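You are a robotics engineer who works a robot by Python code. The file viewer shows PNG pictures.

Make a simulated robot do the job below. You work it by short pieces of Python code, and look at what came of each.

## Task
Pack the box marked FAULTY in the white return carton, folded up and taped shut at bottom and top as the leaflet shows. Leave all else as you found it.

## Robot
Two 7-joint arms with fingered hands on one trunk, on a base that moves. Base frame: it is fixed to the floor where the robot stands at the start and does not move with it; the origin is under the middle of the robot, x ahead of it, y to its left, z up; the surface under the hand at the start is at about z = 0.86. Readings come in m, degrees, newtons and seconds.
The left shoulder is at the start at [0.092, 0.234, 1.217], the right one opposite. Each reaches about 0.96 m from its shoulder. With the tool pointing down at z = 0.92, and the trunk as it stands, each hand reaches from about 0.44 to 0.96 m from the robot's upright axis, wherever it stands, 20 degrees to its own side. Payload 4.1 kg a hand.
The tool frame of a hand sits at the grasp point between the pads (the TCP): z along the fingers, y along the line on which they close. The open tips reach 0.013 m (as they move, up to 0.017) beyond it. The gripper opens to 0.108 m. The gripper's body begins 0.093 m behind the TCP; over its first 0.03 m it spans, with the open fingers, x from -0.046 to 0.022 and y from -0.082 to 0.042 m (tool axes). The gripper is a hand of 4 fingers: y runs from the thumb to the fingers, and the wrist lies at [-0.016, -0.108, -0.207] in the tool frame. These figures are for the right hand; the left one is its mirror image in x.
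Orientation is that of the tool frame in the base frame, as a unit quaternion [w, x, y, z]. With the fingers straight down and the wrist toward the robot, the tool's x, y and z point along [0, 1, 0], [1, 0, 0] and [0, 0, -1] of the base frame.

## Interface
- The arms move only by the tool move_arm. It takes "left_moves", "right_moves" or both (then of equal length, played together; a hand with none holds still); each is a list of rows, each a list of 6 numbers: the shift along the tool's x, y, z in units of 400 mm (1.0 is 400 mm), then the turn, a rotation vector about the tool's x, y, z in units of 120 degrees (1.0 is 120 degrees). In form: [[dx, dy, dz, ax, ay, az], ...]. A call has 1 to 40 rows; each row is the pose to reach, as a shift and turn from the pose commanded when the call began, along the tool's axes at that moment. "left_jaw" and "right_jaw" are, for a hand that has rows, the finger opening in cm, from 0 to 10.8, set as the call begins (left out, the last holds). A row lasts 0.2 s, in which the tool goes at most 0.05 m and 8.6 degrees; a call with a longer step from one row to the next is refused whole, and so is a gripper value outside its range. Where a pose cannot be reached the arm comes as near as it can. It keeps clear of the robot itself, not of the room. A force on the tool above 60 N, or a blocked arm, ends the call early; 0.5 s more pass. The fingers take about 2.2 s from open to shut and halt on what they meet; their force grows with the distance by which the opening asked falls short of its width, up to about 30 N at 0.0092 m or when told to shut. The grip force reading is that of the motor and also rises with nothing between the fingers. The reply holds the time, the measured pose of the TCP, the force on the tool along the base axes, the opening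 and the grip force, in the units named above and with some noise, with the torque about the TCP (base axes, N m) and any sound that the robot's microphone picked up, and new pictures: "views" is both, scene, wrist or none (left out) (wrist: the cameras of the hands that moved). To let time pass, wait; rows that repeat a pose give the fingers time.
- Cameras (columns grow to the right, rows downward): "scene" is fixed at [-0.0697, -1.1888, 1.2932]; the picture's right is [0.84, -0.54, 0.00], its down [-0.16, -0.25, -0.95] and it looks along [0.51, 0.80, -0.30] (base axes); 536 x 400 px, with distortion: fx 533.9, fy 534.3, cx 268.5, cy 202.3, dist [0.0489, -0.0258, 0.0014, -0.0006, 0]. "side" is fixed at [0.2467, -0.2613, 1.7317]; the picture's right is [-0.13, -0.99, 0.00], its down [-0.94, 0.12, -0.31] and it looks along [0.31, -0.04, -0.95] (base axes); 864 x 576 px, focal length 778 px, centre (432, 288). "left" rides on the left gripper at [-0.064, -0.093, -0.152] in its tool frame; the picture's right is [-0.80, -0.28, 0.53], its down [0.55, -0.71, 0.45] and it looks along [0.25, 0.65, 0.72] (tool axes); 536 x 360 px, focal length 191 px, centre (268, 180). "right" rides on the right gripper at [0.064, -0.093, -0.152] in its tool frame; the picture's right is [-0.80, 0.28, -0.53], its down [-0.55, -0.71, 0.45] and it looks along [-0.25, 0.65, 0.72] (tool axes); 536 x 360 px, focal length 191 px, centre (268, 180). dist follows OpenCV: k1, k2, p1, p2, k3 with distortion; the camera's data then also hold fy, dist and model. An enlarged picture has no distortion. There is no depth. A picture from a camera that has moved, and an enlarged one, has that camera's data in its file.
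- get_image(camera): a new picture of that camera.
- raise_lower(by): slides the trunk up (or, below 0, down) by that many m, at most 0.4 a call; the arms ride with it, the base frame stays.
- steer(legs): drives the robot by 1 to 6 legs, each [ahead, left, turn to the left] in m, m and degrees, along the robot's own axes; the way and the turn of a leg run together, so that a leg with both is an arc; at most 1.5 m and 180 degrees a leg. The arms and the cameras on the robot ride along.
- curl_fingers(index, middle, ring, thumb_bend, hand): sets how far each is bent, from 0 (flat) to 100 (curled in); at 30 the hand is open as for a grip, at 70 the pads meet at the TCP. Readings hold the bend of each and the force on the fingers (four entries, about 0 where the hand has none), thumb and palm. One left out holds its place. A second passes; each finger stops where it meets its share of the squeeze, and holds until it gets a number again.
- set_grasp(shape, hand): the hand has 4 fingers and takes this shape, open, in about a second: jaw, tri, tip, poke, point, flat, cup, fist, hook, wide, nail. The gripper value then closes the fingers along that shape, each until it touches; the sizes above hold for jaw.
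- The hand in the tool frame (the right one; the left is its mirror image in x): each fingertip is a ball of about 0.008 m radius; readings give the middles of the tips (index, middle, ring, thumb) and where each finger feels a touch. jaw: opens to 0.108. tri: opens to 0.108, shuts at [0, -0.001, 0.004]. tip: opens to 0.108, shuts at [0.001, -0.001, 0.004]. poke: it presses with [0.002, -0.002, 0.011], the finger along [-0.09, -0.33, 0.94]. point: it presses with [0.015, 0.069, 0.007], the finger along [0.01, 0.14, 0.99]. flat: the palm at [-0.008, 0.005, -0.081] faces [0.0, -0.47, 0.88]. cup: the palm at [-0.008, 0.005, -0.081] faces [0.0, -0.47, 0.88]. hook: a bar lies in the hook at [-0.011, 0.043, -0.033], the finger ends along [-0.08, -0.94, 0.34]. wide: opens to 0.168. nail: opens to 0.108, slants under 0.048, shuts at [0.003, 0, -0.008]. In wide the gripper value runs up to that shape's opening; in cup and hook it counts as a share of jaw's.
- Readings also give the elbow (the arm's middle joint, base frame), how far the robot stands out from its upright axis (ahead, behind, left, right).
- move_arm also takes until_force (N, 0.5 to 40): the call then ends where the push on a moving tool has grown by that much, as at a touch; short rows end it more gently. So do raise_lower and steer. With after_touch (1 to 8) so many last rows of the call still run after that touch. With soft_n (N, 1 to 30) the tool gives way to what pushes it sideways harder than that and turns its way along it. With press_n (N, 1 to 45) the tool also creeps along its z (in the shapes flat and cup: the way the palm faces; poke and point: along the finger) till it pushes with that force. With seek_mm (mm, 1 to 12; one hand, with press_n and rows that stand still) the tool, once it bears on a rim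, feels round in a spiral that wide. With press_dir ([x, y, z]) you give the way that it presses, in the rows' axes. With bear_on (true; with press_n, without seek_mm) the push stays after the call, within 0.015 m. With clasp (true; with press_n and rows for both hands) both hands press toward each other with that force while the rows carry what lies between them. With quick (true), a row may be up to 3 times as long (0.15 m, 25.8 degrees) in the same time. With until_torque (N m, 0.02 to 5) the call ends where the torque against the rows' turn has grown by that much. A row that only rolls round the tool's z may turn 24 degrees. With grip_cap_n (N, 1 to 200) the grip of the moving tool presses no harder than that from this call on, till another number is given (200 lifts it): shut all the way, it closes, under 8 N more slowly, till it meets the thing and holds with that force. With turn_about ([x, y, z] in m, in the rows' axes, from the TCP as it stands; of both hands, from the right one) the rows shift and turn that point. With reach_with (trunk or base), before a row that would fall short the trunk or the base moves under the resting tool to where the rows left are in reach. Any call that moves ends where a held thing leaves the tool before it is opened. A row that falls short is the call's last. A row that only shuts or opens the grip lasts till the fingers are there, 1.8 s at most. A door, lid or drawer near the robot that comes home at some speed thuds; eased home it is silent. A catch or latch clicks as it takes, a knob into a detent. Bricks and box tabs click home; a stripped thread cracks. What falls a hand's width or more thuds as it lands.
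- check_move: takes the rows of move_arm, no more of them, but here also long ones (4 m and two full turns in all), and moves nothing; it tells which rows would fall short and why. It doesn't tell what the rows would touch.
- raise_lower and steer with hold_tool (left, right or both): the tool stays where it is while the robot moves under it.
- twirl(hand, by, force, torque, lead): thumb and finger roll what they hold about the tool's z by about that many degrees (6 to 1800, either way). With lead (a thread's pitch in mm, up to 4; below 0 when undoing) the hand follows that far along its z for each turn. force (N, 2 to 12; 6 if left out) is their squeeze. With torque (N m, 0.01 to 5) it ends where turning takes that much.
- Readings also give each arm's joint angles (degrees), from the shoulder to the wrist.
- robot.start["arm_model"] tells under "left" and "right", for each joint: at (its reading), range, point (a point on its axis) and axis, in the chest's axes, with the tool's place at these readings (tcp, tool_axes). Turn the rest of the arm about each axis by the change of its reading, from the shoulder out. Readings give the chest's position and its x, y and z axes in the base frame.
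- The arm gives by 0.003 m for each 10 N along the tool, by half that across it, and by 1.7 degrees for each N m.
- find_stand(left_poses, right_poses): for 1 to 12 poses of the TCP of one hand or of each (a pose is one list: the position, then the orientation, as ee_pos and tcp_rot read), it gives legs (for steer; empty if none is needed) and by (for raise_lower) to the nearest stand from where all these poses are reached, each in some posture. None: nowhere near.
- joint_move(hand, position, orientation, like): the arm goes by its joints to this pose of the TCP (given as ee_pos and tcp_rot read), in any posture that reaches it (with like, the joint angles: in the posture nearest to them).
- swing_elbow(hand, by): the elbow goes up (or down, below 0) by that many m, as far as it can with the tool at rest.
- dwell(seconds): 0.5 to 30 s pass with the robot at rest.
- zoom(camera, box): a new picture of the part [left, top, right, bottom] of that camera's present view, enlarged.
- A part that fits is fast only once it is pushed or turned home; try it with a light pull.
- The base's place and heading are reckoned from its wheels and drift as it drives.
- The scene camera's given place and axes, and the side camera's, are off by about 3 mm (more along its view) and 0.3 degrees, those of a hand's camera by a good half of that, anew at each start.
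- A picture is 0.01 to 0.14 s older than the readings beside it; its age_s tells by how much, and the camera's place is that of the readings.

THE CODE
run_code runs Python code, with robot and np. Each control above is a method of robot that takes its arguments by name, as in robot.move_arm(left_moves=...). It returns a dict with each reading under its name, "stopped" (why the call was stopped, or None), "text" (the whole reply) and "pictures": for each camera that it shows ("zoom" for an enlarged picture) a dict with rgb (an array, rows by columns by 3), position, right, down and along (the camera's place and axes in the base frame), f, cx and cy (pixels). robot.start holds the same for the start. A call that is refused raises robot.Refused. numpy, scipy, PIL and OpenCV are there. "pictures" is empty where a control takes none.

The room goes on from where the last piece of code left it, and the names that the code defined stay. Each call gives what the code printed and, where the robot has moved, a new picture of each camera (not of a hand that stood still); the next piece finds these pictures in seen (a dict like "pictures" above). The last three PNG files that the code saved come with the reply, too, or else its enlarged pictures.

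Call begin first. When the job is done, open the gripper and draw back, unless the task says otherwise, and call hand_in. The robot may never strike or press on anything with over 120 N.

Request:
begin()

```text
The code runs in /workdir/runs/start0.
time: 0.0
left_ee_pos: [0.562, 0.0024, 0.9924]
left_tcp_rot: [-0.001, 0.707, 0.707, 0.0]
left_force: [-1.2, 0.0, -1.1]
left_ft_torque: [-0.02, 0.01, -0.05]
left_opening: 0.1075
left_grip_force: 0.1
left_shape: jaw
left_bend: [30.0, 30.0, 30.0, 30.0]
left_finger forces: [0.0, 0.1, 0.0, 0.1, 0.1, 0.0]
left_fingertips: [[-0.0095, 0.061, 0.004], [0.0098, 0.0624, 0.0046], [0.0276, 0.0619, 0.0001], [0.007, -0.0613, 0.0015]]
left_joint angles: [84.0, 39.0, -69.0, 110.2, -125.2, 90.5, -93.2]
left_elbow: [0.4565, 0.3518, 1.2272]
right_ee_pos: [0.4975, -0.4554, 1.0793]
right_tcp_rot: [-0.001, 0.707, 0.707, 0.001]
right_force: [1.1, 0.4, -0.1]
right_ft_torque: [-0.02, 0.02, 0.02]
right_opening: 0.1076
right_grip_force: 0.1
right_shape: jaw
right_bend: [30.0, 30.0, 30.0, 30.0]
right_finger forces: [0.0, 0.0, 0.1, 0.0, 0.0, 0.0]
right_fingertips: [[0.0095, 0.0604, 0.0035], [-0.01, 0.0623, 0.0041], [-0.028, 0.062, 0.0005], [-0.0067, -0.0612, 0.0022]]
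right_joint angles: [-5.4, 145.0, -28.1, 130.9, 43.4, -3.8, 91.8]
right_elbow: [0.1139, -0.4722, 1.5019]
trunk travel left (down, up): [-0.705, 0.235]
robot x, y, heading: [-0.002, -0.0022, -0.1]
stands out: [0.644, 0.289, 0.41, 0.554]
chest position: [0.004, -0.0015, 1.1983]
chest axes: [[1.0, 0.0, -0.0035], [0.0, 1.0, 0.0013], [0.0035, -0.0013, 1.0]]
at 0 s; pictures: scene, right, left, side
```

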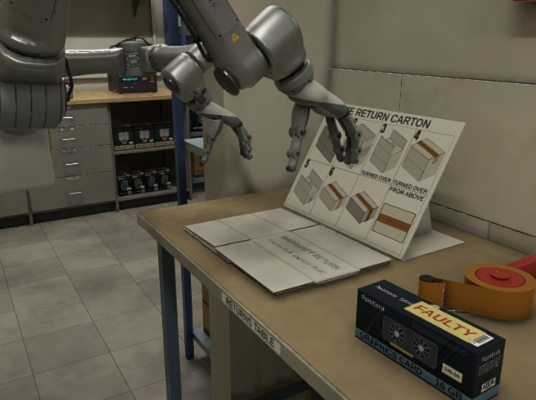

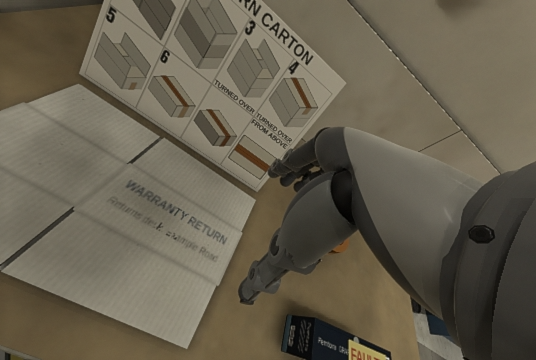

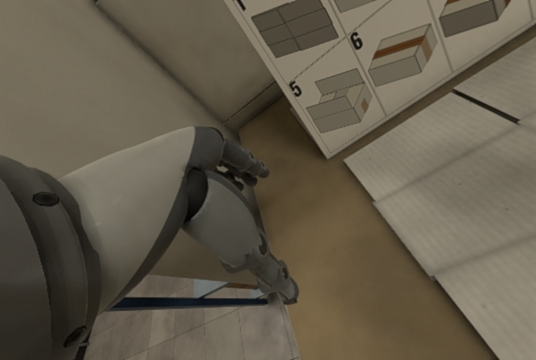

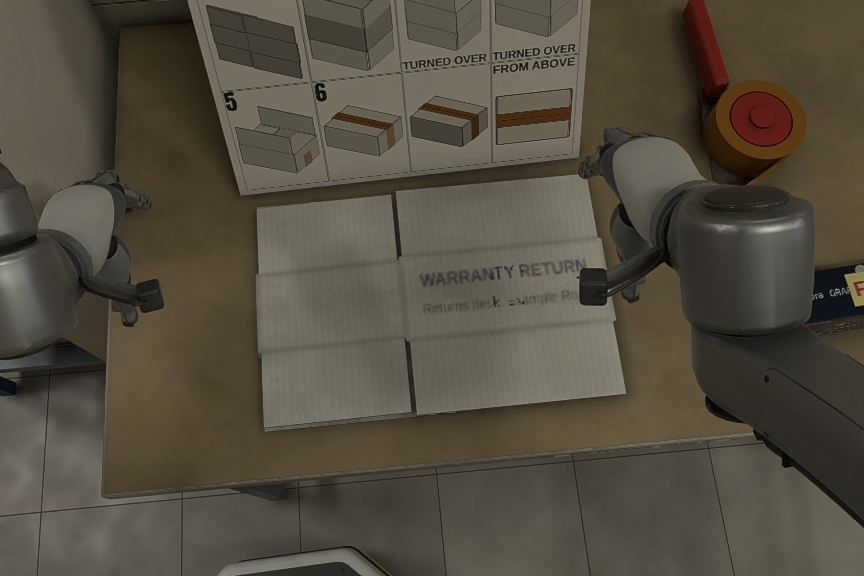

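```python
from PIL import Image
print(robot.start.keys())
print(robot.start['text'] if 'text' in robot.start else None)
print(robot.start['arm_model'])
r=robot.zoom(camera='side',box=[180,0,600,200])
Image.fromarray(r['pictures']['zoom']['rgb']).save('z1.png')
print({k:v for k,v in r['pictures']['zoom'].items() if k!='rgb'}, r['pictures']['zoom']['rgb'].shape)
r=robot.zoom(camera='scene',box=[280,90,480,270])
Image.fromarray(r['pictures']['zoom']['rgb']).save('z2.png')
r=robot.zoom(camera='scene',box=[340,230,536,400])
Image.fromarray(r['pictures']['zoom']['rgb']).save('z3.png')
```

```text
dict_keys(['stopped', 'text', 'time', 'left_ee_pos', 'left_tcp_rot', 'left_force', 'left_ft_torque', 'left_opening', 'left_grip_force', 'left_shape', 'left_bend', 'left_finger forces', 'left_fingertips', 'left_joint angles', 'left_elbow', 'right_ee_pos', 'right_tcp_rot', 'right_force', 'right_ft_torque', 'right_opening', 'right_grip_force', 'right_shape', 'right_bend', 'right_finger forces', 'right_fingertips', 'right_joint angles', 'right_elbow', 'trunk travel left (down, up)', 'robot x, y, heading', 'stands out', 'chest position', 'chest axes', 'pictures', 'arm_model'])
time: 0.0
left_ee_pos: [0.562, 0.0024, 0.9924]
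left_tcp_rot: [-0.001, 0.707, 0.707, 0.0]
left_force: [-1.2, 0.0, -1.1]
left_ft_torque: [-0.02, 0.01, -0.05]
left_opening: 0.1075
left_grip_force: 0.1
left_shape: jaw
left_bend: [30.0, 30.0, 30.0, 30.0]
left_finger forces: [0.0, 0.1, 0.0, 0.1, 0.1, 0.0]
left_fingertips: [[-0.0095, 0.061, 0.004], [0.0098, 0.0624, 0.0046], [0.0276, 0.0619, 0.0001], [0.007, -0.0613, 0.0015]]
left_joint angles: [84.0, 39.0, -69.0, 110.2, -125.2, 90.5, -93.2]
left_elbow: [0.4565, 0.3518, 1.2272]
right_ee_pos: [0.4975, -0.4554, 1.0793]
right_tcp_rot: [-0.001, 0.707, 0.707, 0.001]
right_force: [1.1, 0.4, -0.1]
right_ft_torque: [-0.02, 0.02, 0.02]
right_opening: 0.1076
right_grip_force: 0.1
right_shape: jaw
right_bend: [30.0, 30.0, 30.0, 30.0]
right_finger forces: [0.0, 0.0, 0.1, 0.0, 0.0, 0.0]
right_fingertips: [[0.0095, 0.0604, 0.0035], [-0.01, 0.0623, 0.0041], [-0.028, 0.062, 0.0005], [-0.0067, -0.0612, 0.0022]]
right_joint angles: [-5.4, 145.0, -28.1, 130.9, 43.4, -3.8, 91.8]
right_elbow: [0.1139, -0.4722, 1.5019]
trunk travel left (down, up): [-0.705, 0.235]
robot x, y, heading: [-0.002, -0.0022, -0.1]
stands out: [0.644, 0.289, 0.41, 0.554]
chest position: [0.004, -0.0015, 1.1983]
chest axes: [[1.0, 0.0, -0.0035], [0.0, 1.0, 0.0013], [0.0035, -0.0013, 1.0]]
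{'left': {'at': [84.04, 39.02, -68.97, 110.22, -125.15, 90.51, -93.22], 'range': [[-66.0, 170.0], [-23.0, 147.0], [-147.0, 147.0], [2.0, 144.0], [-164.0, 164.0], [-115.0, 115.0], [-172.0, 172.0]], 'point': [[0.0658, 0.1672, 0.0003], [0.0874, 0.2351, 0.0189], [0.1934, 0.2792, 0.0213], [0.4529, 0.3529, 0.0284], [0.4886, 0.2488, 0.0341], [0.4458, 0.0209, 0.0043], [0.4791, 0.0209, -0.0394]], 'axis': [[0.001, -0.9557, -0.2943], [0.1005, -0.2927, 0.9509], [-0.9232, -0.3837, -0.0205], [0.0393, -0.0412, -0.9984], [-0.0396, 0.9983, -0.0428], [0.7937, 0.0574, 0.6055], [-0.6066, 0.0011, 0.795]], 'slides': [False, False, False, False, False, False, False], 'tcp': [0.5553, 0.0044, -0.202], 'tool_axes': [[-0.0004, 1.0, -0.0017], [1.0, 0.0004, 0.006], [0.006, -0.0017, -1.0]]}, 'right': {'at': [-5.35, 145.0, -28.07, 130.86, 43.43, -3.82, 91.85], 'range': [[-66.0, 170.0], [-23.0, 147.0], [-147.0, 147.0], [2.0, 144.0], [-164.0, 164.0], [-115.0, 115.0], [-172.0, 172.0]], 'point': [[0.0658, -0.1641, 0.0007], [0.0638, -0.2376, 0.0009], [0.0701, -0.3035, 0.0948], [0.1113, -0.4701, 0.3031], [0.1938, -0.4853, 0.2316], [0.381, -0.4685, 0.0927], [0.4144, -0.4686, 0.049]], 'axis': [[-0.001, -0.9549, 0.2968], [-0.9959, 0.0277, 0.0856], [0.0543, -0.5733, 0.8175], [0.5319, 0.7095, 0.4622], [0.6036, 0.0652, -0.7946], [0.7946, 0.0329, 0.6062], [0.6066, -0.0013, -0.795]], 'slides': [False, False, False, False, False, False, False], 'tcp': [0.4905, -0.4527, -0.1136], 'tool_axes': [[0.0003, 1.0, -0.0015], [1.0, -0.0002, 0.006], [0.006, -0.0015, -1.0]]}}
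{'position': array([ 0.2467, -0.2613,  1.7317]), 'right': array([-0.1305, -0.9915,  0.    ]), 'down': array([-0.9413,  0.1239, -0.314 ]), 'along': array([ 0.3113, -0.041 , -0.9494]), 'f': 1600.4, 'cx': 518.4, 'cy': 592.5, 'age_s': 0.092} (576, 864, 3)
at 0 s; pictures: z1.png, z2.png, z3.png
```

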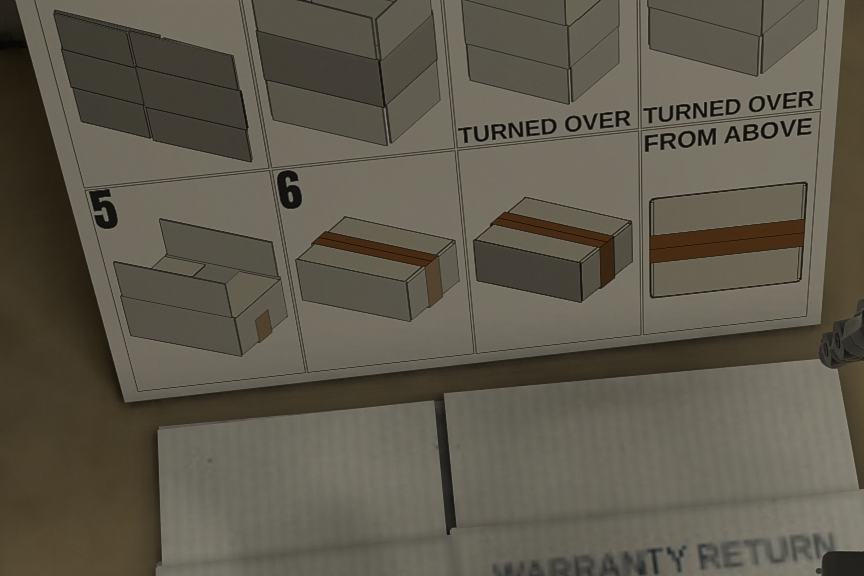

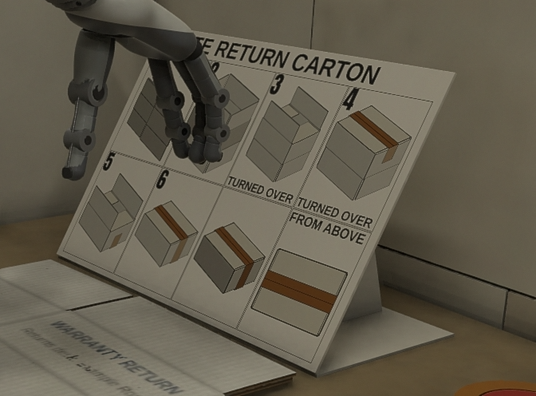

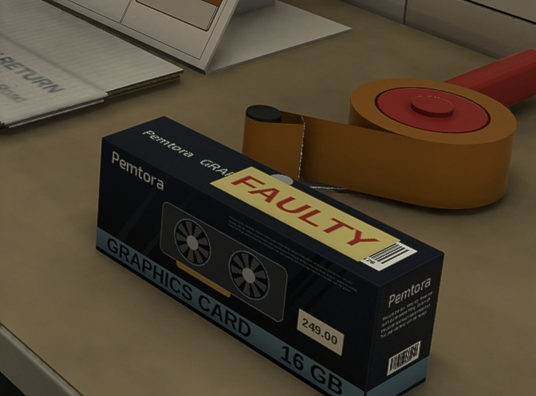

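```python
helpers = r'''
import numpy as np, time, cv2
from PIL import Image, ImageDraw
from scipy.spatial.transform import Rotation as Rot, Slerp
np.set_printoptions(precision=4, suppress=True, linewidth=160)
S={}
def upd(r):
    for k,v in r.items():
        if k not in('pictures','text'): S[k]=v
    return r
def q2R(q): return Rot.from_quat([q[1],q[2],q[3],q[0]]).as_matrix()
def R2q(R):
    x,y,z,w=Rot.from_matrix(R).as_quat(); return [float(w),float(x),float(y),float(z)]
def pose(h): return np.array(S[h+'_ee_pos'],float), q2R(S[h+'_tcp_rot'])
def unit(v):
    v=np.array(v,float); return v/np.linalg.norm(v)
def rv(ax,deg): return Rot.from_rotvec(unit(ax)*np.radians(deg)).as_matrix()
def Rzy(z,y):
    z=unit(z); y=np.array(y,float); y=unit(y-z*(y@z)); return np.column_stack([np.cross(y,z),y,z])
RD=Rzy([0,0,-1],[1,0,0])
def ray(cam,u,v):
    if 'dist' in cam and cam['dist'] is not None:
        K=np.array([[cam['f'],0,cam['cx']],[0,cam.get('fy',cam['f']),cam['cy']],[0,0,1]])
        x,y=cv2.undistortPoints(np.array([[[u,v]]],float),K,np.array(cam['dist'],float))[0,0]
    else:
        x=(u-cam['cx'])/cam['f']; y=(v-cam['cy'])/cam['f']
    return np.array(cam['position']), unit(np.array(cam['along'])+x*np.array(cam['right'])+y*np.array(cam['down']))
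def onz(cam,u,v,z):
    o,d=ray(cam,u,v); return o+d*(z-o[2])/d[2]
def onplane(cam,u,v,p,n):
    o,d=ray(cam,u,v); n=np.array(n,float); return o+d*((np.array(p)-o)@n)/(d@n)
def proj(cam,P):
    d=np.array(P,float)-np.array(cam['position'])
    x=d@np.array(cam['right']);y=d@np.array(cam['down']);z=d@np.array(cam['along'])
    if 'dist' in cam and cam['dist'] is not None:
        K=np.array([[cam['f'],0,cam['cx']],[0,cam.get('fy',cam['f']),cam['cy']],[0,0,1]])
        return cv2.projectPoints(np.array([[x,y,z]]),np.zeros(3),np.zeros(3),K,np.array(cam['dist'],float))[0][0,0]
    return np.array([cam['cx']+cam['f']*x/z,cam['cy']+cam['f']*y/z])
def tri(*obs):
    A=np.zeros((3,3));b=np.zeros(3);rs=[]
    for cam,u,v in obs:
        o,d=ray(cam,u,v);M=np.eye(3)-np.outer(d,d);A+=M;b+=M@o;rs.append((o,M))
    p=np.linalg.solve(A,b); return p,[round(float(np.linalg.norm(M@(p-o))),4) for o,M in rs]
def save(rgb,name,gain=1.0,scale=1):
    im=Image.fromarray(np.clip(rgb.astype(float)*gain,0,255).astype(np.uint8))
    if scale!=1: im=im.resize((int(im.width*scale),int(im.height*scale)),Image.LANCZOS)
    im.save(name)
def zoom(cam,box,name=None,gain=1.5):
    r=robot.zoom(camera=cam,box=[int(b) for b in box]); c=r['pictures']['zoom']
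    if name: save(c['rgb'],name,gain)
    return c
def img(cam,name=None,gain=1.5,scale=1):
    r=robot.get_image(camera=cam); c=r['pictures'][cam]
    if name: save(c['rgb'],name,gain,scale)
    return c
'''
open('helpers.py','w').write(helpers)
exec(helpers)
upd(robot.start)
c1=zoom('side',[240,160,660,440],'z1.png')
c2=zoom('side',[620,0,864,200],'z2.png')
c3=zoom('scene',[170,195,400,305],'z3.png')
print({k:v for k,v in robot.start['pictures']['scene'].items() if k!='rgb'})
```

```text
{'position': array([-0.0697, -1.1888,  1.2932]), 'right': array([ 0.8424, -0.5388,  0.    ]), 'down': array([-0.1612, -0.2521, -0.9542]), 'along': array([ 0.5141,  0.8038, -0.2993]), 'f': 533.9, 'cx': 268.5, 'cy': 202.3, 'fy': 534.3, 'dist': array([ 0.0489, -0.0258,  0.0014, -0.0006,  0.    ]), 'model': 'radial', 'age_s': 0.067}
at 0 s; pictures: z1.png, z2.png, z3.png
```

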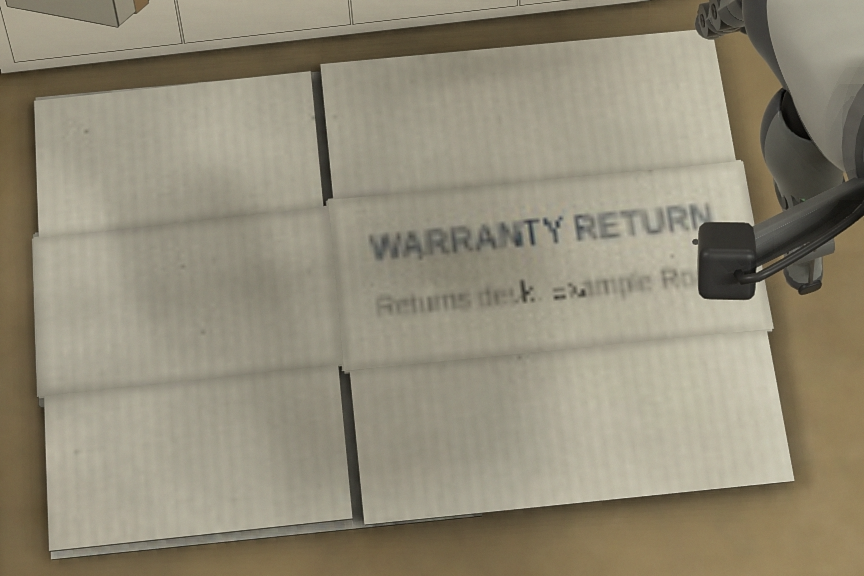

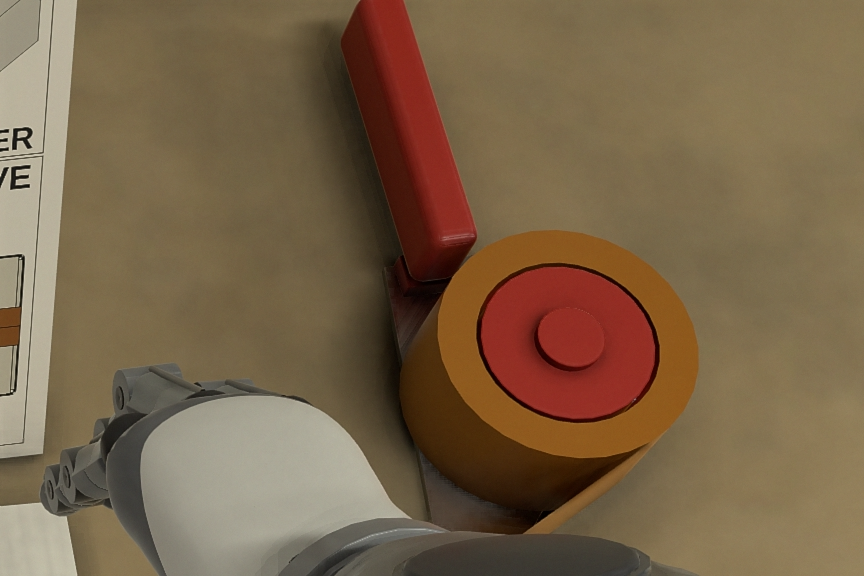

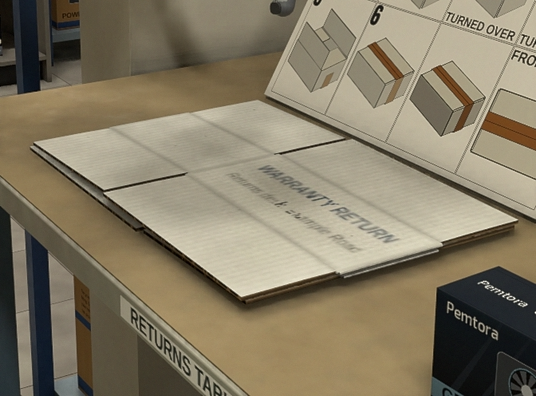

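```python
pts={'farL':(35,99),'far_slotL':(312,72),'far_slotR':(321,64),'farR':(713,29),'wallL_far':(33,235),'wallL_near':(38,397),'mid_far':(328,200),'mid_near':(342,371),'wallR_far':(742,160),'wallR_near':(773,330),'nearL':(50,551),'near_slotL':(352,519),'near_slotR':(364,524),'nearR':(794,481)}
for k,(u,v) in pts.items(): print(k,onz(c1,u,v,0.87))
print(tri((c1,794,481),(c3,243,297)))
print(tri((c1,50,551),(c3,34,142)))
print(tri((c1,35,99),(c3,258,99)))
print(tri((c1,773,330),(c3,342,273)))
print(tri((c1,742,160),(c3,441,243)))
print(tri((c1,364,524),(c3,144,223)))
print(tri((c1,352,519),(c3,104,190)))
s=robot.start['pictures']['side']
for u,v in [(104,495),(750,432),(120,28),(241,194),(581,157)]: print((u,v),onz(s,u,v,0.86))
```

```text
farL [ 0.6575 -0.1022  0.87  ]
far_slotL [ 0.6536 -0.2654  0.87  ]
far_slotR [ 0.6581 -0.2713  0.87  ]
farR [ 0.6503 -0.5056  0.87  ]
wallL_far [ 0.5731 -0.096   0.87  ]
wallL_near [ 0.4779 -0.093   0.87  ]
mid_far [ 0.5723 -0.2653  0.87  ]
mid_near [ 0.4707 -0.2611  0.87  ]
wallR_far [ 0.5655 -0.5061  0.87  ]
wallR_near [ 0.4627 -0.503   0.87  ]
nearL [ 0.3925 -0.0942  0.87  ]
near_slotL [ 0.3884 -0.2566  0.87  ]
near_slotR [ 0.3849 -0.2627  0.87  ]
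nearR [ 0.3776 -0.497   0.87  ]
(array([ 0.3802, -0.4979,  0.8724]), [0.0033, 0.0033])
(array([ 0.3953, -0.0946,  0.8673]), [0.0025, 0.0025])
(array([ 0.6603, -0.1026,  0.868 ]), [0.0018, 0.0018])
(array([ 0.4656, -0.5046,  0.8717]), [0.0037, 0.0037])
(array([ 0.5662, -0.5064,  0.8732]), [0.002, 0.002])
(array([ 0.4062, -0.27  ,  0.8384]), [0.0176, 0.0176])
(array([ 0.3903, -0.2576,  0.8725]), [0.0025, 0.0025])
(104, 495) [0.3445 0.0847 0.86  ]
(750, 432) [ 0.3191 -0.6276  0.86  ]
(120, 28) [0.9468 0.0641 0.86  ]
(241, 194) [ 0.6838 -0.082   0.86  ]
(581, 157) [ 0.6792 -0.5061  0.86  ]
at 0 s; pictures: none, as the robot has not moved
```

```python
h2 = r'''
CMD={}
def sync(h=None):
    for k in ([h] if h else ['left','right']): CMD[k]=pose(k)
def interp(p0,R0,p1,R1,n):
    d=Rot.from_matrix(R0.T@R1).as_rotvec()
    return [(p0+(p1-p0)*(i/n), R0@Rot.from_rotvec(d*i/n).as_matrix()) for i in range(1,n+1)]
def ang(R0,R1): return float(np.degrees(np.linalg.norm(Rot.from_matrix(R0.T@R1).as_rotvec())))
def nsteps(p0,R0,p1,R1,step,astep):
    return max(1,int(np.ceil(np.linalg.norm(p1-p0)/step-1e-6)),int(np.ceil(ang(R0,R1)/astep-1e-6)))
def torows(h,poses):
    p0,R0=CMD[h]
    return [[float(x) for x in list(R0.T@(p-p0)/0.4)+list(np.degrees(Rot.from_matrix(R0.T@R).as_rotvec())/120)] for p,R in poses]
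def st(hs=('left','right')):
    for h in hs:
        p,R=pose(h); e=(p-CMD[h][0])*1000
        print(f" {h[0].upper()} p={p} err_mm={np.round(e,1)} aerr={ang(R,CMD[h][1]):.1f} F={S[h+'_force']} T={S[h+'_ft_torque']} open={S[h+'_opening']} ff={S[h+'_finger forces']}")
def extra(r):
    known=('time:','left_','right_','trunk travel','robot x','stands out','chest ')
    out=[l for l in r['text'].split('\n') if l.strip() and not l.startswith(known)]
    if out: print('  !!',' | '.join(out))
def play(L=None,R=None,lj=None,rj=None,quiet=False,**kw):
    """L,R: equal-length lists of (p,R) world poses"""
    seq={h:x for h,x in (('left',L),('right',R)) if x is not None}
    n=len(next(iter(seq.values()))); i=0; r=None
    while i<n:
        a=dict(kw)
        for h,x in seq.items(): a[h+'_moves']=torows(h,x[i:i+40])
        if i==0:
            if lj is not None: a['left_jaw']=lj
            if rj is not None: a['right_jaw']=rj
        r=upd(robot.move_arm(**a)); extra(r)
        if r['stopped'] or 'press_n' in kw or 'soft_n' in kw:
            for h in seq: sync(h)
            if r['stopped']: break
        else:
            for h,x in seq.items():
                CMD[h]=x[min(i+40,n)-1]
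        i+=40
    if not quiet: st(list(seq))
    return r
def plan(way,step=0.03,astep=6):
    """way: dict hand-> list of (p,R) waypoints (None keeps). returns dict of dense lists"""
    cur={h:CMD[h] for h in way}; out={h:[] for h in way}
    for k in range(len(next(iter(way.values())))):
        tg={}
        for h in way:
            p,R=way[h][k]
            tg[h]=(cur[h][0] if p is None else np.array(p,float), cur[h][1] if R is None else R)
        n=max(nsteps(*cur[h],*tg[h],step,astep) for h in way)
        for h in way: out[h]+=interp(*cur[h],*tg[h],n); cur[h]=tg[h]
    return out
def go(L=None,R=None,step=0.03,astep=6,hold=0,**kw):
    way={}
    for h,x in (('left',L),('right',R)):
        if x is not None: way[h]=x if isinstance(x,list) else [x]
    o=plan(way,step,astep)
    for h in o: o[h]+=[o[h][-1]]*hold
    return play(o.get('left'),o.get('right'),**kw)
def go1(h,x,jaw=None,**kw):
    if h=='left': return go(L=x,lj=jaw,**kw)
    return go(R=x,rj=jaw,**kw)
def rel(h,d,**kw): return go1(h,(CMD[h][0]+np.array(d,float),None),**kw)
def jaw(h,cm,n=1,**kw): return go1(h,(None,None),jaw=cm,hold=n-1,**kw)
def check(h,way,step=0.08,astep=20):
    o=plan({h:way if isinstance(way,list) else [way]},step,astep)[h]
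    r=robot.check_move(**{h+'_moves':torows(h,o[:40])}); print(r['text']); return r
def tips(h):
    p,R=pose(h); return np.array([p+R@np.array(t) for t in S[h+'_fingertips']])
def shape(h,s):
    r=upd(robot.set_grasp(shape=s,hand=h)); extra(r); return r
def curl(h,index=None,middle=None,ring=None,thumb=None):
    a={k:v for k,v in dict(index=index,middle=middle,ring=ring,thumb_bend=thumb).items() if v is not None}
    r=upd(robot.curl_fingers(hand=h,**a)); extra(r); return r
def jmove(h,p,R,like=None):
    a=dict(hand=h,position=[float(x) for x in p],orientation=R2q(R))
    if like is not None: a['like']=[float(x) for x in like]
    r=upd(robot.joint_move(**a)); extra(r); CMD[h]=(np.array(p,float),R); st([h]); return r
def dwell(s=0.5):
    r=upd(robot.dwell(seconds=s)); extra(r); return r
'''
open('helpers2.py','w').write(h2); exec(h2)
sync()
r=go(R=([0.55,-0.72,1.12],RD))
print(r['text'])
```

```text
!! right joints allow a turn about the tool's z of: [30.0, -30.0]
 R p=[ 0.5488 -0.7198  1.1213] err_mm=[-1.2  0.2  1.3] aerr=0.2 F=[-0.7, -0.1, -0.3] T=[0.02, -0.02, -0.03] open=0.1076 ff=[0.0, 0.1, 0.1, 0.0, 0.0, 0.0]
time: 3.2
left_ee_pos: [0.5616, 0.0024, 0.9928]
left_tcp_rot: [-0.001, 0.707, 0.707, 0.0]
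left_force: [0.4, -0.3, 0.5]
left_ft_torque: [0.01, -0.02, -0.01]
left_opening: 0.1075
left_grip_force: 0.1
left_shape: jaw
left_bend: [30.0, 30.0, 30.0, 30.0]
left_finger forces: [0.1, 0.0, 0.0, 0.0, 0.0, 0.1]
left_fingertips: [[-0.0095, 0.061, 0.004], [0.0098, 0.0624, 0.0046], [0.0276, 0.0619, 0.0001], [0.007, -0.0613, 0.0015]]
left_joint angles: [84.1, 39.1, -68.9, 110.3, -125.0, 90.6, -93.2]
left_elbow: [0.4574, 0.3529, 1.2258]
right_ee_pos: [0.5488, -0.7198, 1.1213]
right_tcp_rot: [-0.001, 0.707, 0.707, 0.001]
right_force: [-0.7, -0.1, -0.3]
right_ft_torque: [0.02, -0.02, -0.03]
right_opening: 0.1076
right_grip_force: 0.1
right_shape: jaw
right_bend: [30.0, 30.0, 30.0, 30.0]
right_finger forces: [0.0, 0.1, 0.1, 0.0, 0.0, 0.0]
right_fingertips: [[0.0095, 0.0604, 0.0035], [-0.01, 0.0623, 0.0041], [-0.028, 0.062, 0.0005], [-0.0067, -0.0612, 0.0022]]
right_joint angles: [-35.6, 135.7, -22.4, 70.1, 21.1, 42.0, 108.7]
right_elbow: [0.1804, -0.5303, 1.4202]
right joints allow a turn about the tool's z of: [30.0, -30.0]
trunk travel left (down, up): [-0.705, 0.235]
robot x, y, heading: [-0.002, -0.0022, -0.1]
stands out: [0.644, 0.289, 0.41, 0.814]
chest position: [0.0038, -0.0022, 1.1978]
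chest axes: [[1.0, 0.0, -0.0036], [0.0, 1.0, 0.0019], [0.0036, -0.0019, 1.0]]
at 3 s; pictures: scene, right, side
```

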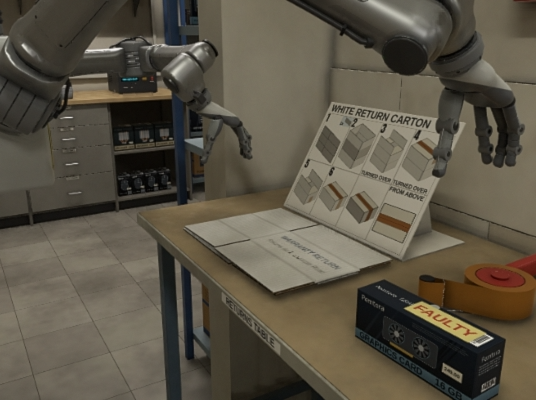

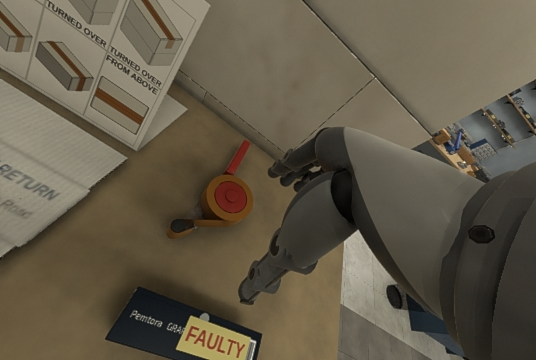

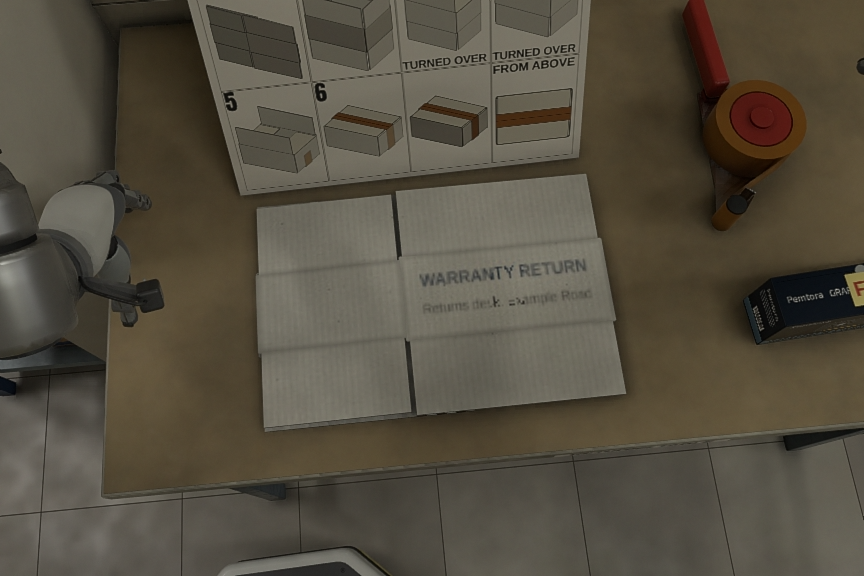

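```python
a=zoom('scene',[300,98,460,215]); save(a['rgb'],'z1.png',1.5,1.6)
g1=zoom('side',[660,130,825,240],'z2.png',2.0)
g2=zoom('right',[150,130,290,250]); save(g2['rgb'],'z3.png',2.0,1.6)
print(g2['rgb'].shape,a['rgb'].shape)
```

```text
(360, 536, 3) (396, 536, 3)
at 3 s; pictures: z1.png, z2.png, z3.png
```

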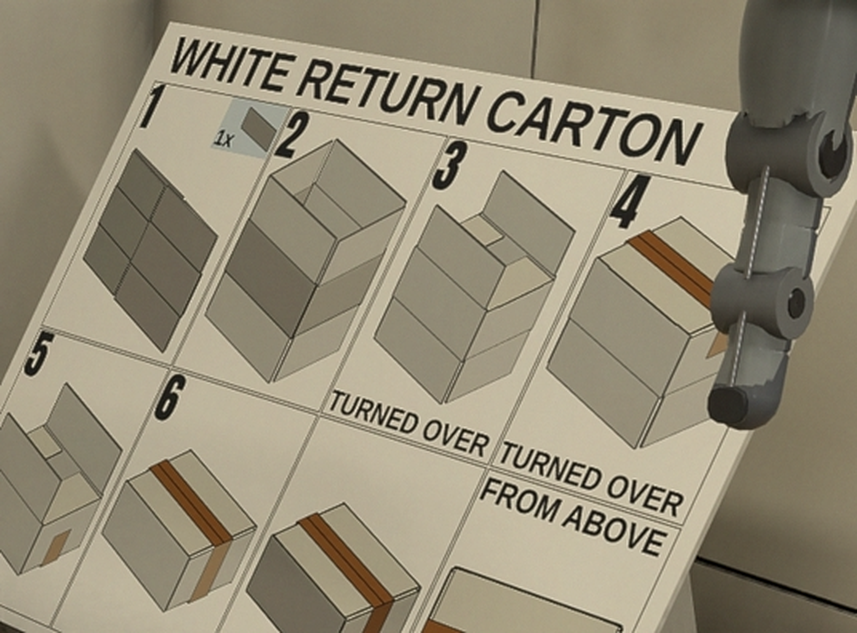

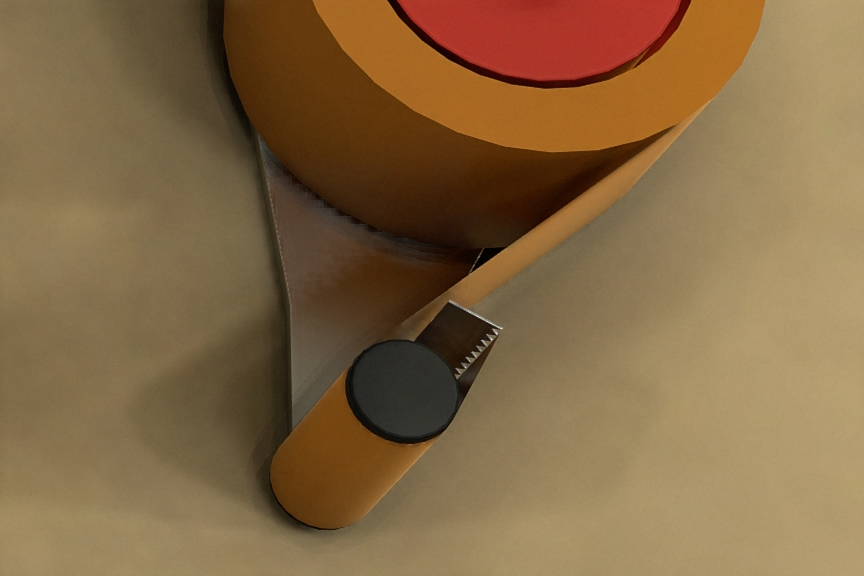

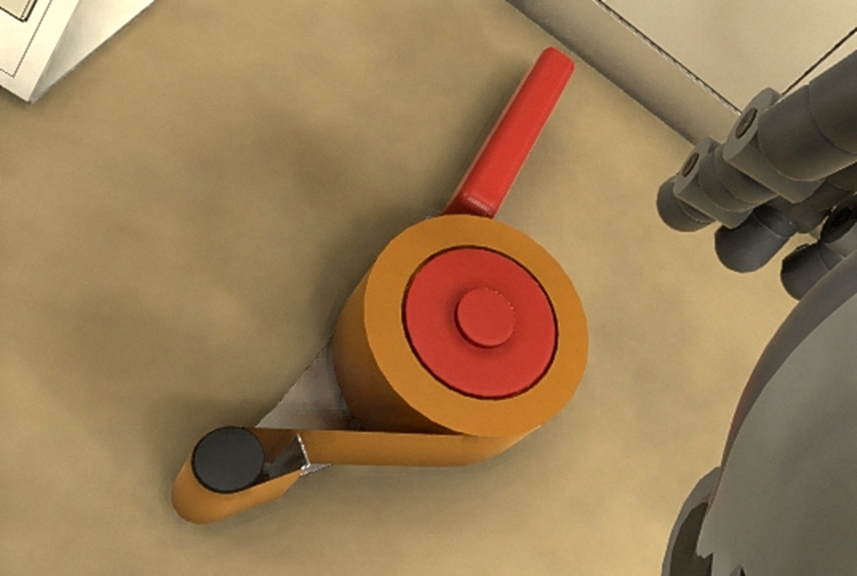

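```python
sc=seen['scene']; sd=seen['side']; rc=seen['right']
k=1.6
print('roller top',tri((g1,401,390),(g2,228/k,459/k)))
print('blade tip top',tri((g1,502,328),(g2,306/k,471/k)))
print('blade base top',tri((g1,449,300),(g2,301/k,435/k)))
print('knob',tri((c2,571,337),(g2,486/k,316/k)))
print('handle end',tri((sd,694,-2),(g2,560/k,58/k)))
print('leaflet TL, TR', onplane(sc,331,102,[0,-0.082,0],[0.02,1,0]), onplane(sc,465,122,[0,-0.506,0],[0.02,1,0]))
a=zoom('side',[0,0,300,400],'z1.png',1.8)
b=zoom('scene',[100,0,340,330]); save(b['rgb'],'z2.png',1.6,1.5)
c=img('left','z3.png',1.8,1.5)
```

```text
roller top (array([ 0.5713, -0.6566,  0.9137]), [0.0017, 0.0017])
blade tip top (array([ 0.582 , -0.6826,  0.9134]), [0.0007, 0.0007])
blade base top (array([ 0.5925, -0.674 ,  0.9112]), [0.002, 0.002])
knob (array([ 0.6759, -0.7134,  0.9202]), [0.0024, 0.0024])
handle end (array([ 0.8654, -0.6829,  0.9013]), [0.0018, 0.0018])
leaflet TL, TR [ 0.8197 -0.0984  1.1266] [ 0.806  -0.5221  1.1312]
at 3 s; pictures: z1.png, z2.png, z3.png
```

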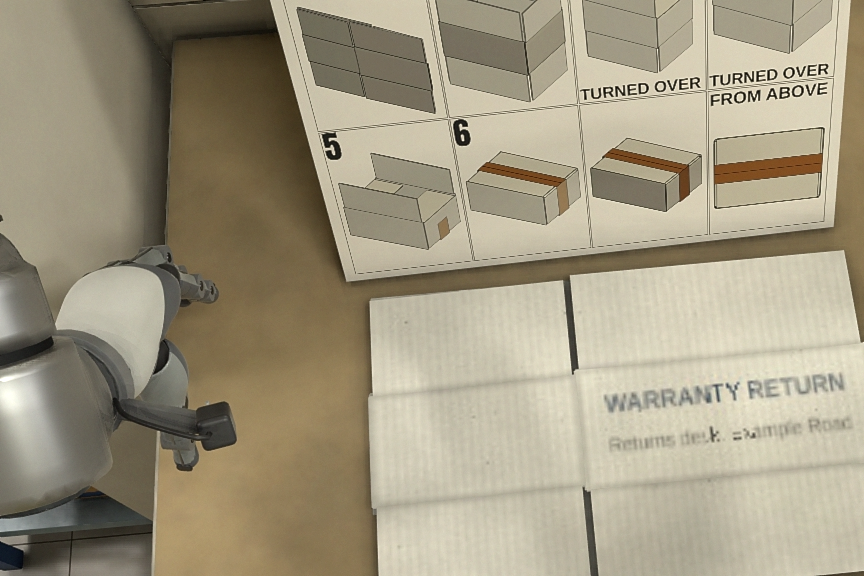

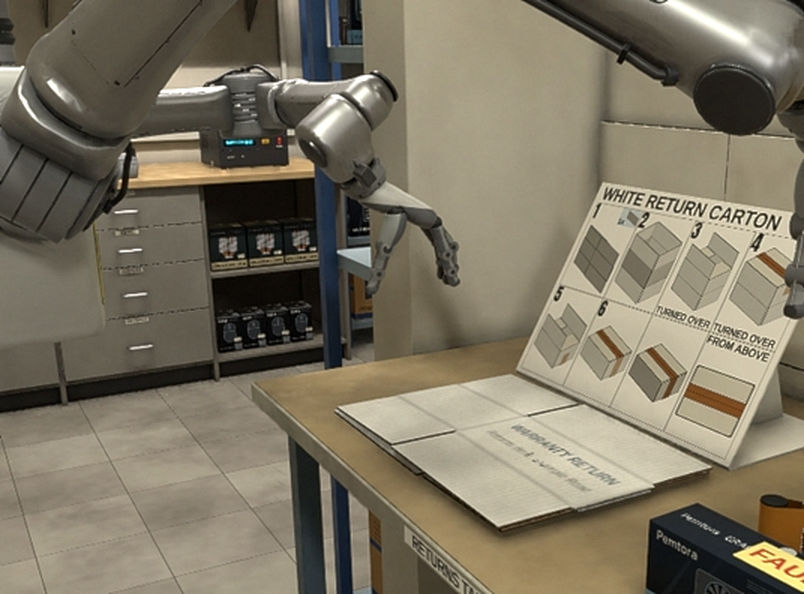

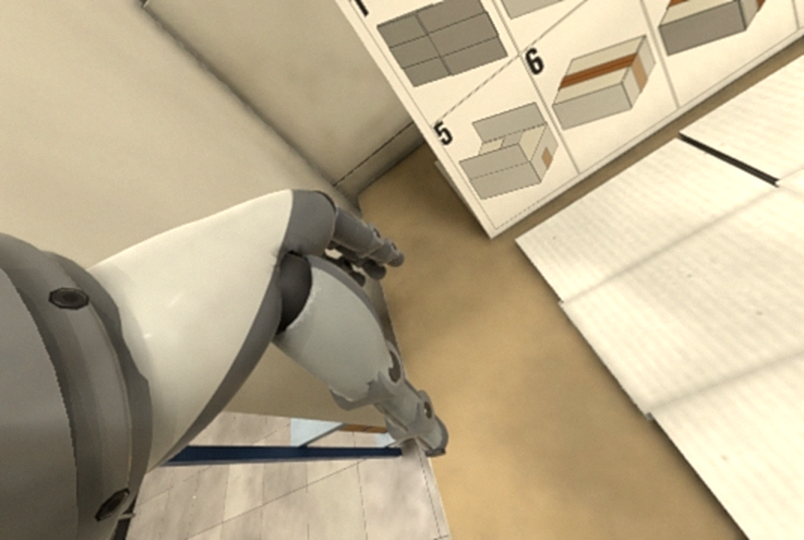

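```python
h3 = r'''
from scipy.optimize import least_squares
AM=robot.start['arm_model']
def fk(h,q,chest=None):
    m=AM[h]; R=np.eye(3); t=np.zeros(3); pts=[]
    for i in range(7):
        p=np.array(m['point'][i]); Ri=Rot.from_rotvec(unit(m['axis'][i])*np.radians(q[i]-m['at'][i])).as_matrix()
        pts.append(R@p+t); t=t+R@(p-Ri@p); R=R@Ri
    P=R@np.array(m['tcp'])+t; Rt=R@np.array(m['tool_axes']).T
    c,C=chest if chest is not None else (np.array(S['chest position']),np.array(S['chest axes']).T)
    return c+C@P, C@Rt, np.array([c+C@x for x in pts])
def chest_at(x,y,z,hd=0): return (np.array([x,y,z],float),rv([0,0,1],hd))
def ik(h,p,R,q0=None,chest=None,w=0.002,elb=None):
    rg=np.array(AM[h]['range']); q0=np.array(S[h+'_joint angles'] if q0 is None else q0,float)
    q0=np.clip(q0,rg[:,0]+1.01,rg[:,1]-1.01); mid=rg.mean(1); half=(rg[:,1]-rg[:,0])/2
    def f(q):
        P,Rt,pts=fk(h,q,chest)
        return np.concatenate([(P-p)*10,Rot.from_matrix(Rt@R.T).as_rotvec()*2,w*np.radians(q-q0),0.02*((q-mid)/half)**5])
    s=least_squares(f,q0,bounds=(rg[:,0]+1,rg[:,1]-1),max_nfev=60)
    P,Rt,pts=fk(h,s.x,chest)
    return s.x,np.linalg.norm(P-p),ang(Rt,R),pts
def iks(h,p,R,chest=None,n=12,seed=0):
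    rng=np.random.default_rng(seed); rg=np.array(AM[h]['range']); out=[]
    for i in range(n):
        q0=rg[:,0]+(0.15+0.7*rng.random(7))*(rg[:,1]-rg[:,0])
        q,e,a,pts=ik(h,np.array(p,float),R,q0,chest,w=0.0005)
        if e<0.003 and a<1.5 and all(np.abs(q-o[0]).max()>25 for o in out): out.append((q,pts))
    return out
def margin(h,q):
    rg=np.array(AM[h]['range']); return float(np.minimum(q-rg[:,0],rg[:,1]-q).min())
'''
open('helpers3.py','w').write(h3); exec(h3)
for h in ('left','right'):
    P,Rt,pts=fk(h,S[h+'_joint angles']); print(P,pose(h)[0],ang(Rt,pose(h)[1])); print(pts)
print('pillar edge',onplane(sc,221,100,[0,0.1,0],[0,1,0]), 'corner',onplane(sc,281,100,[0,0.1,0],[0,1,0]))
lc=c
print('pillar edge', ray(lc,230/1.5,412/1.5), onz(lc,230/1.5,412/1.5,0), onplane(lc,330/1.5,421/1.5,[0,0.1,0],[0,1,0]))
go(R=([0.5,-0.5,1.08],RD))
ims=[]
for s_ in ['flat','hook','nail','wide','poke','jaw']:
    shape('right',s_); print(s_,S['right_fingertips'],S['right_bend'],S['right_opening'])
    z=zoom('scene',[220,20,420,220]); ims.append(z['rgb'])
print(ims[0].shape)
save(np.vstack([np.hstack(ims[:3]),np.hstack(ims[3:])]),'z1.png',1.5)
```

```text
[0.5579 0.003  0.9948] [0.5616 0.0024 0.9928] 0.19844750576244757
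[[0.0696 0.165  1.1982]
 [0.0913 0.2329 1.2169]
 [0.1972 0.2771 1.2191]
 [0.4567 0.351  1.2258]
 [0.4923 0.2469 1.2314]
 [0.4493 0.019  1.2016]
 [0.4824 0.0191 1.1577]]
[ 0.5451 -0.7193  1.1241] [ 0.5488 -0.7198  1.1213] 0.21818405703181196
[[ 0.0696 -0.1663  1.198 ]
 [ 0.057  -0.2386  1.2018]
 [ 0.0889 -0.322   1.2741]
 [ 0.181  -0.5294  1.4203]
 [ 0.2486 -0.6135  1.3977]
 [ 0.4365 -0.7352  1.3309]
 [ 0.4697 -0.7353  1.2871]]
pillar edge [0.6036 0.1    1.1258] corner [0.7972 0.1    1.1139]
pillar edge (array([ 0.4709, -0.0635,  1.1447]), array([ 0.3705,  0.7897, -0.489 ])) [1.3382 1.785  0.    ] [0.5478 0.1    0.9636]
  !! right joints allow a turn about the tool's z of: [0.0, -360.0]
 R p=[ 0.4997 -0.4999  1.0823] err_mm=[-0.3  0.1  2.3] aerr=0.2 F=[0.2, 1.0, 0.2] T=[0.02, 0.04, 0.02] open=0.1076 ff=[0.0, 0.0, 0.0, 0.0, 0.0, 0.0]
flat [[0.0124, 0.1018, -0.0236], [-0.011, 0.1098, -0.0158], [-0.034, 0.1031, -0.0239], [0.013, 0.0492, -0.0254]] [2.0, 3.0, 2.0, 31.0] 0.1036
hook [[0.0092, 0.0546, -0.0129], [-0.0109, 0.0415, -0.0097], [-0.0315, 0.0373, -0.0131], [0.0134, 0.0478, -0.0255]] [40.0, 50.0, 53.0, 77.0] 0.0402
nail [[0.0009, 0.0615, 0.0029], [-0.0098, -0.0033, -0.0466], [-0.0276, -0.0064, -0.0555], [-0.0071, -0.0583, 0.003]] [31.0, 91.0, 92.0, 33.0] 0.1
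wide [[0.0092, 0.091, -0.0178], [-0.0098, 0.0872, -0.0162], [-0.0268, 0.0836, -0.0181], [-0.0103, -0.0894, -0.0144]] [12.0, 16.0, 16.0, 0.0] 0.1564
poke [[0.0014, 0.0063, 0.005], [-0.0094, -0.0039, -0.0483], [-0.0274, -0.008, -0.0538], [0.0073, -0.0017, -0.0428]] [68.0, 91.0, 92.0, 100.0] 0.0
jaw [[0.0075, 0.0579, 0.0051], [-0.01, 0.0542, 0.0033], [-0.0281, 0.054, 0.0015], [-0.0072, -0.0593, 0.0034]] [31.0, 36.0, 36.0, 31.0] 0.1012
(396, 536, 3)
at 12 s; pictures: scene, right, side, z1.png
```

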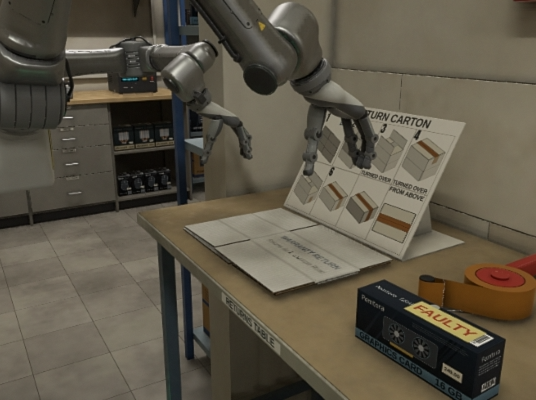

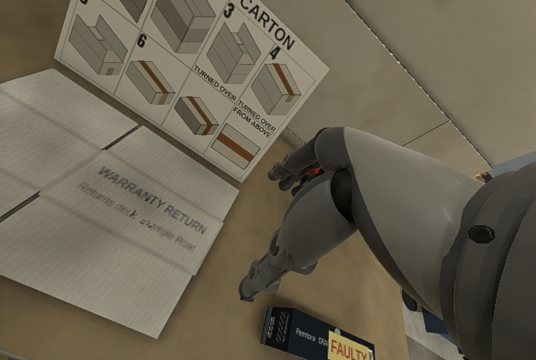

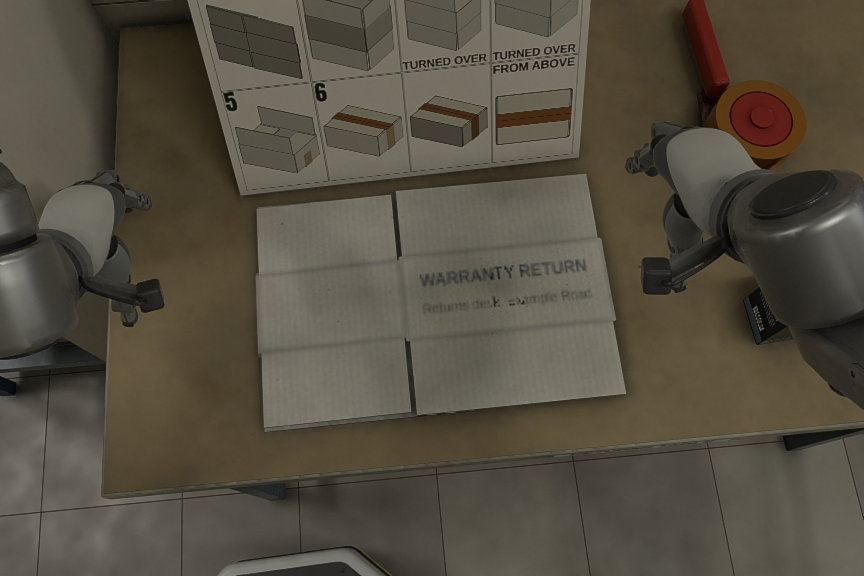

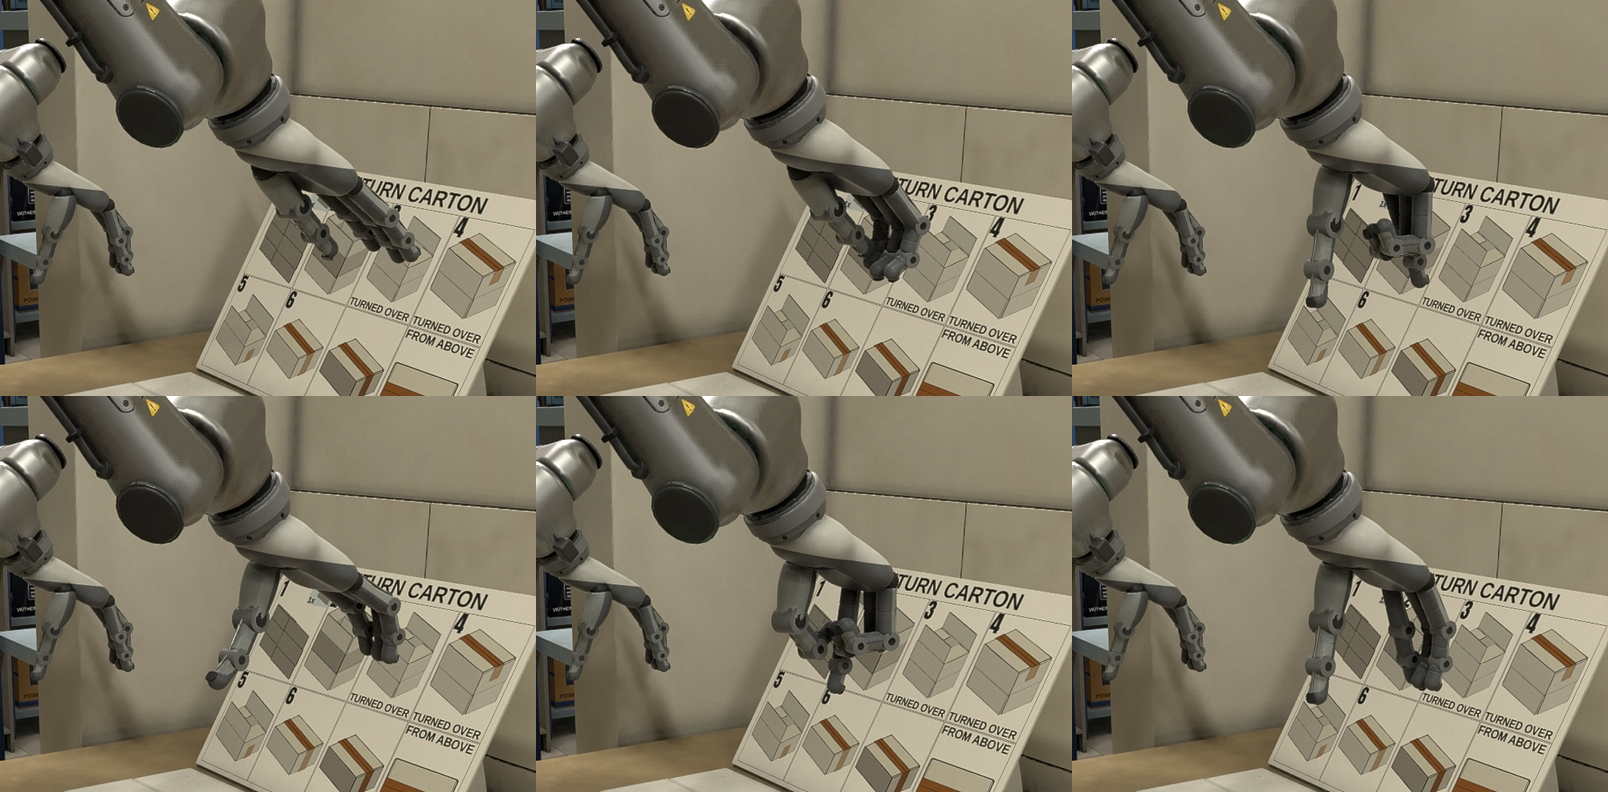

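```python
jaw('left',3.0,quiet=True)
go(L=([0.50,-0.02,0.90],RD))
r=go(L=([0.50,-0.02,0.86],RD),step=0.004,until_force=3)
print(r['stopped']); print(tips('left'))
rel('left',[0,0,0.14])
go(L=([0.5,0.0,1.03],RD))
r=upd(robot.steer(legs=[[-0.10,-0.27,0]])); extra(r); sync(); st()
print(S['robot x, y, heading'],S['chest position'],S['left_joint angles'],S['right_joint angles'])
```

```text
!! left joints allow a turn about the tool's z of: [60.0, -290.0]
  !! left joints allow a turn about the tool's z of: [70.0, -280.0]
 L p=[ 0.499  -0.0188  0.9021] err_mm=[-1.   1.2  2.1] aerr=0.2 F=[-0.1, 0.3, 0.3] T=[-0.01, -0.03, -0.02] open=0.0314 ff=[0.0, 0.0, 0.1, 0.0, 0.1, 0.0]
  !! left joints allow a turn about the tool's z of: [70.0, -280.0] | stopped in row 9 (left hand): the force on the tool changed by as much as was asked; the commanded pose now lies on the row's line, as far along as the tool got
 L p=[ 0.4981 -0.0202  0.8724] err_mm=[0. 0. 0.] aerr=0.0 F=[0.2, 0.6, 0.7] T=[0.04, 0.02, 0.01] open=0.0313 ff=[0.1, 0.1, 0.0, 0.0, 0.2, 0.0]
stopped in row 9 (left hand): the force on the tool changed by as much as was asked; the commanded pose now lies on the row's line, as far along as the tool got
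[[ 0.5206 -0.0289  0.8681]
 [ 0.5214 -0.0105  0.8689]
 [ 0.5215  0.0063  0.8729]
 [ 0.4733 -0.0199  0.8697]]
  !! left joints allow a turn about the tool's z of: [70.0, -280.0]
 L p=[ 0.4976 -0.019   1.0131] err_mm=[-0.5  1.2  0.7] aerr=0.2 F=[0.0, -0.7, 1.7] T=[0.01, 0.02, -0.02] open=0.0313 ff=[0.1, 0.0, 0.1, 0.1, 0.0, 0.0]
  !! left joints allow a turn about the tool's z of: [60.0, -310.0]
 L p=[0.5003 0.001  1.0289] err_mm=[ 0.3  1.  -1.1] aerr=0.3 F=[0.3, -0.5, -0.1] T=[0.0, 0.01, -0.03] open=0.0313 ff=[0.0, 0.0, 0.1, 0.0, 0.1, 0.0]
 L p=[ 0.402  -0.2665  1.0296] err_mm=[0. 0. 0.] aerr=0.0 F=[0.0, 0.6, -0.1] T=[-0.04, 0.0, -0.02] open=0.0313 ff=[0.0, 0.0, 0.0, 0.1, 0.0, 0.0]
 R p=[ 0.4006 -0.7661  1.0819] err_mm=[0. 0. 0.] aerr=0.0 F=[0.1, -0.1, -0.4] T=[-0.03, 0.01, -0.01] open=0.1049 ff=[0.0, 0.0, 0.1, 0.1, 0.0, 0.0]
[-0.1003, -0.2679, -0.2] [-0.0936, -0.2689, 1.2003] [87.7, 39.0, -66.4, 119.9, -120.3, 98.2, -85.1] [-5.9, 143.6, -34.1, 121.0, 16.0, 6.1, 114.5]
at 23 s; pictures: scene, right, left, side
```

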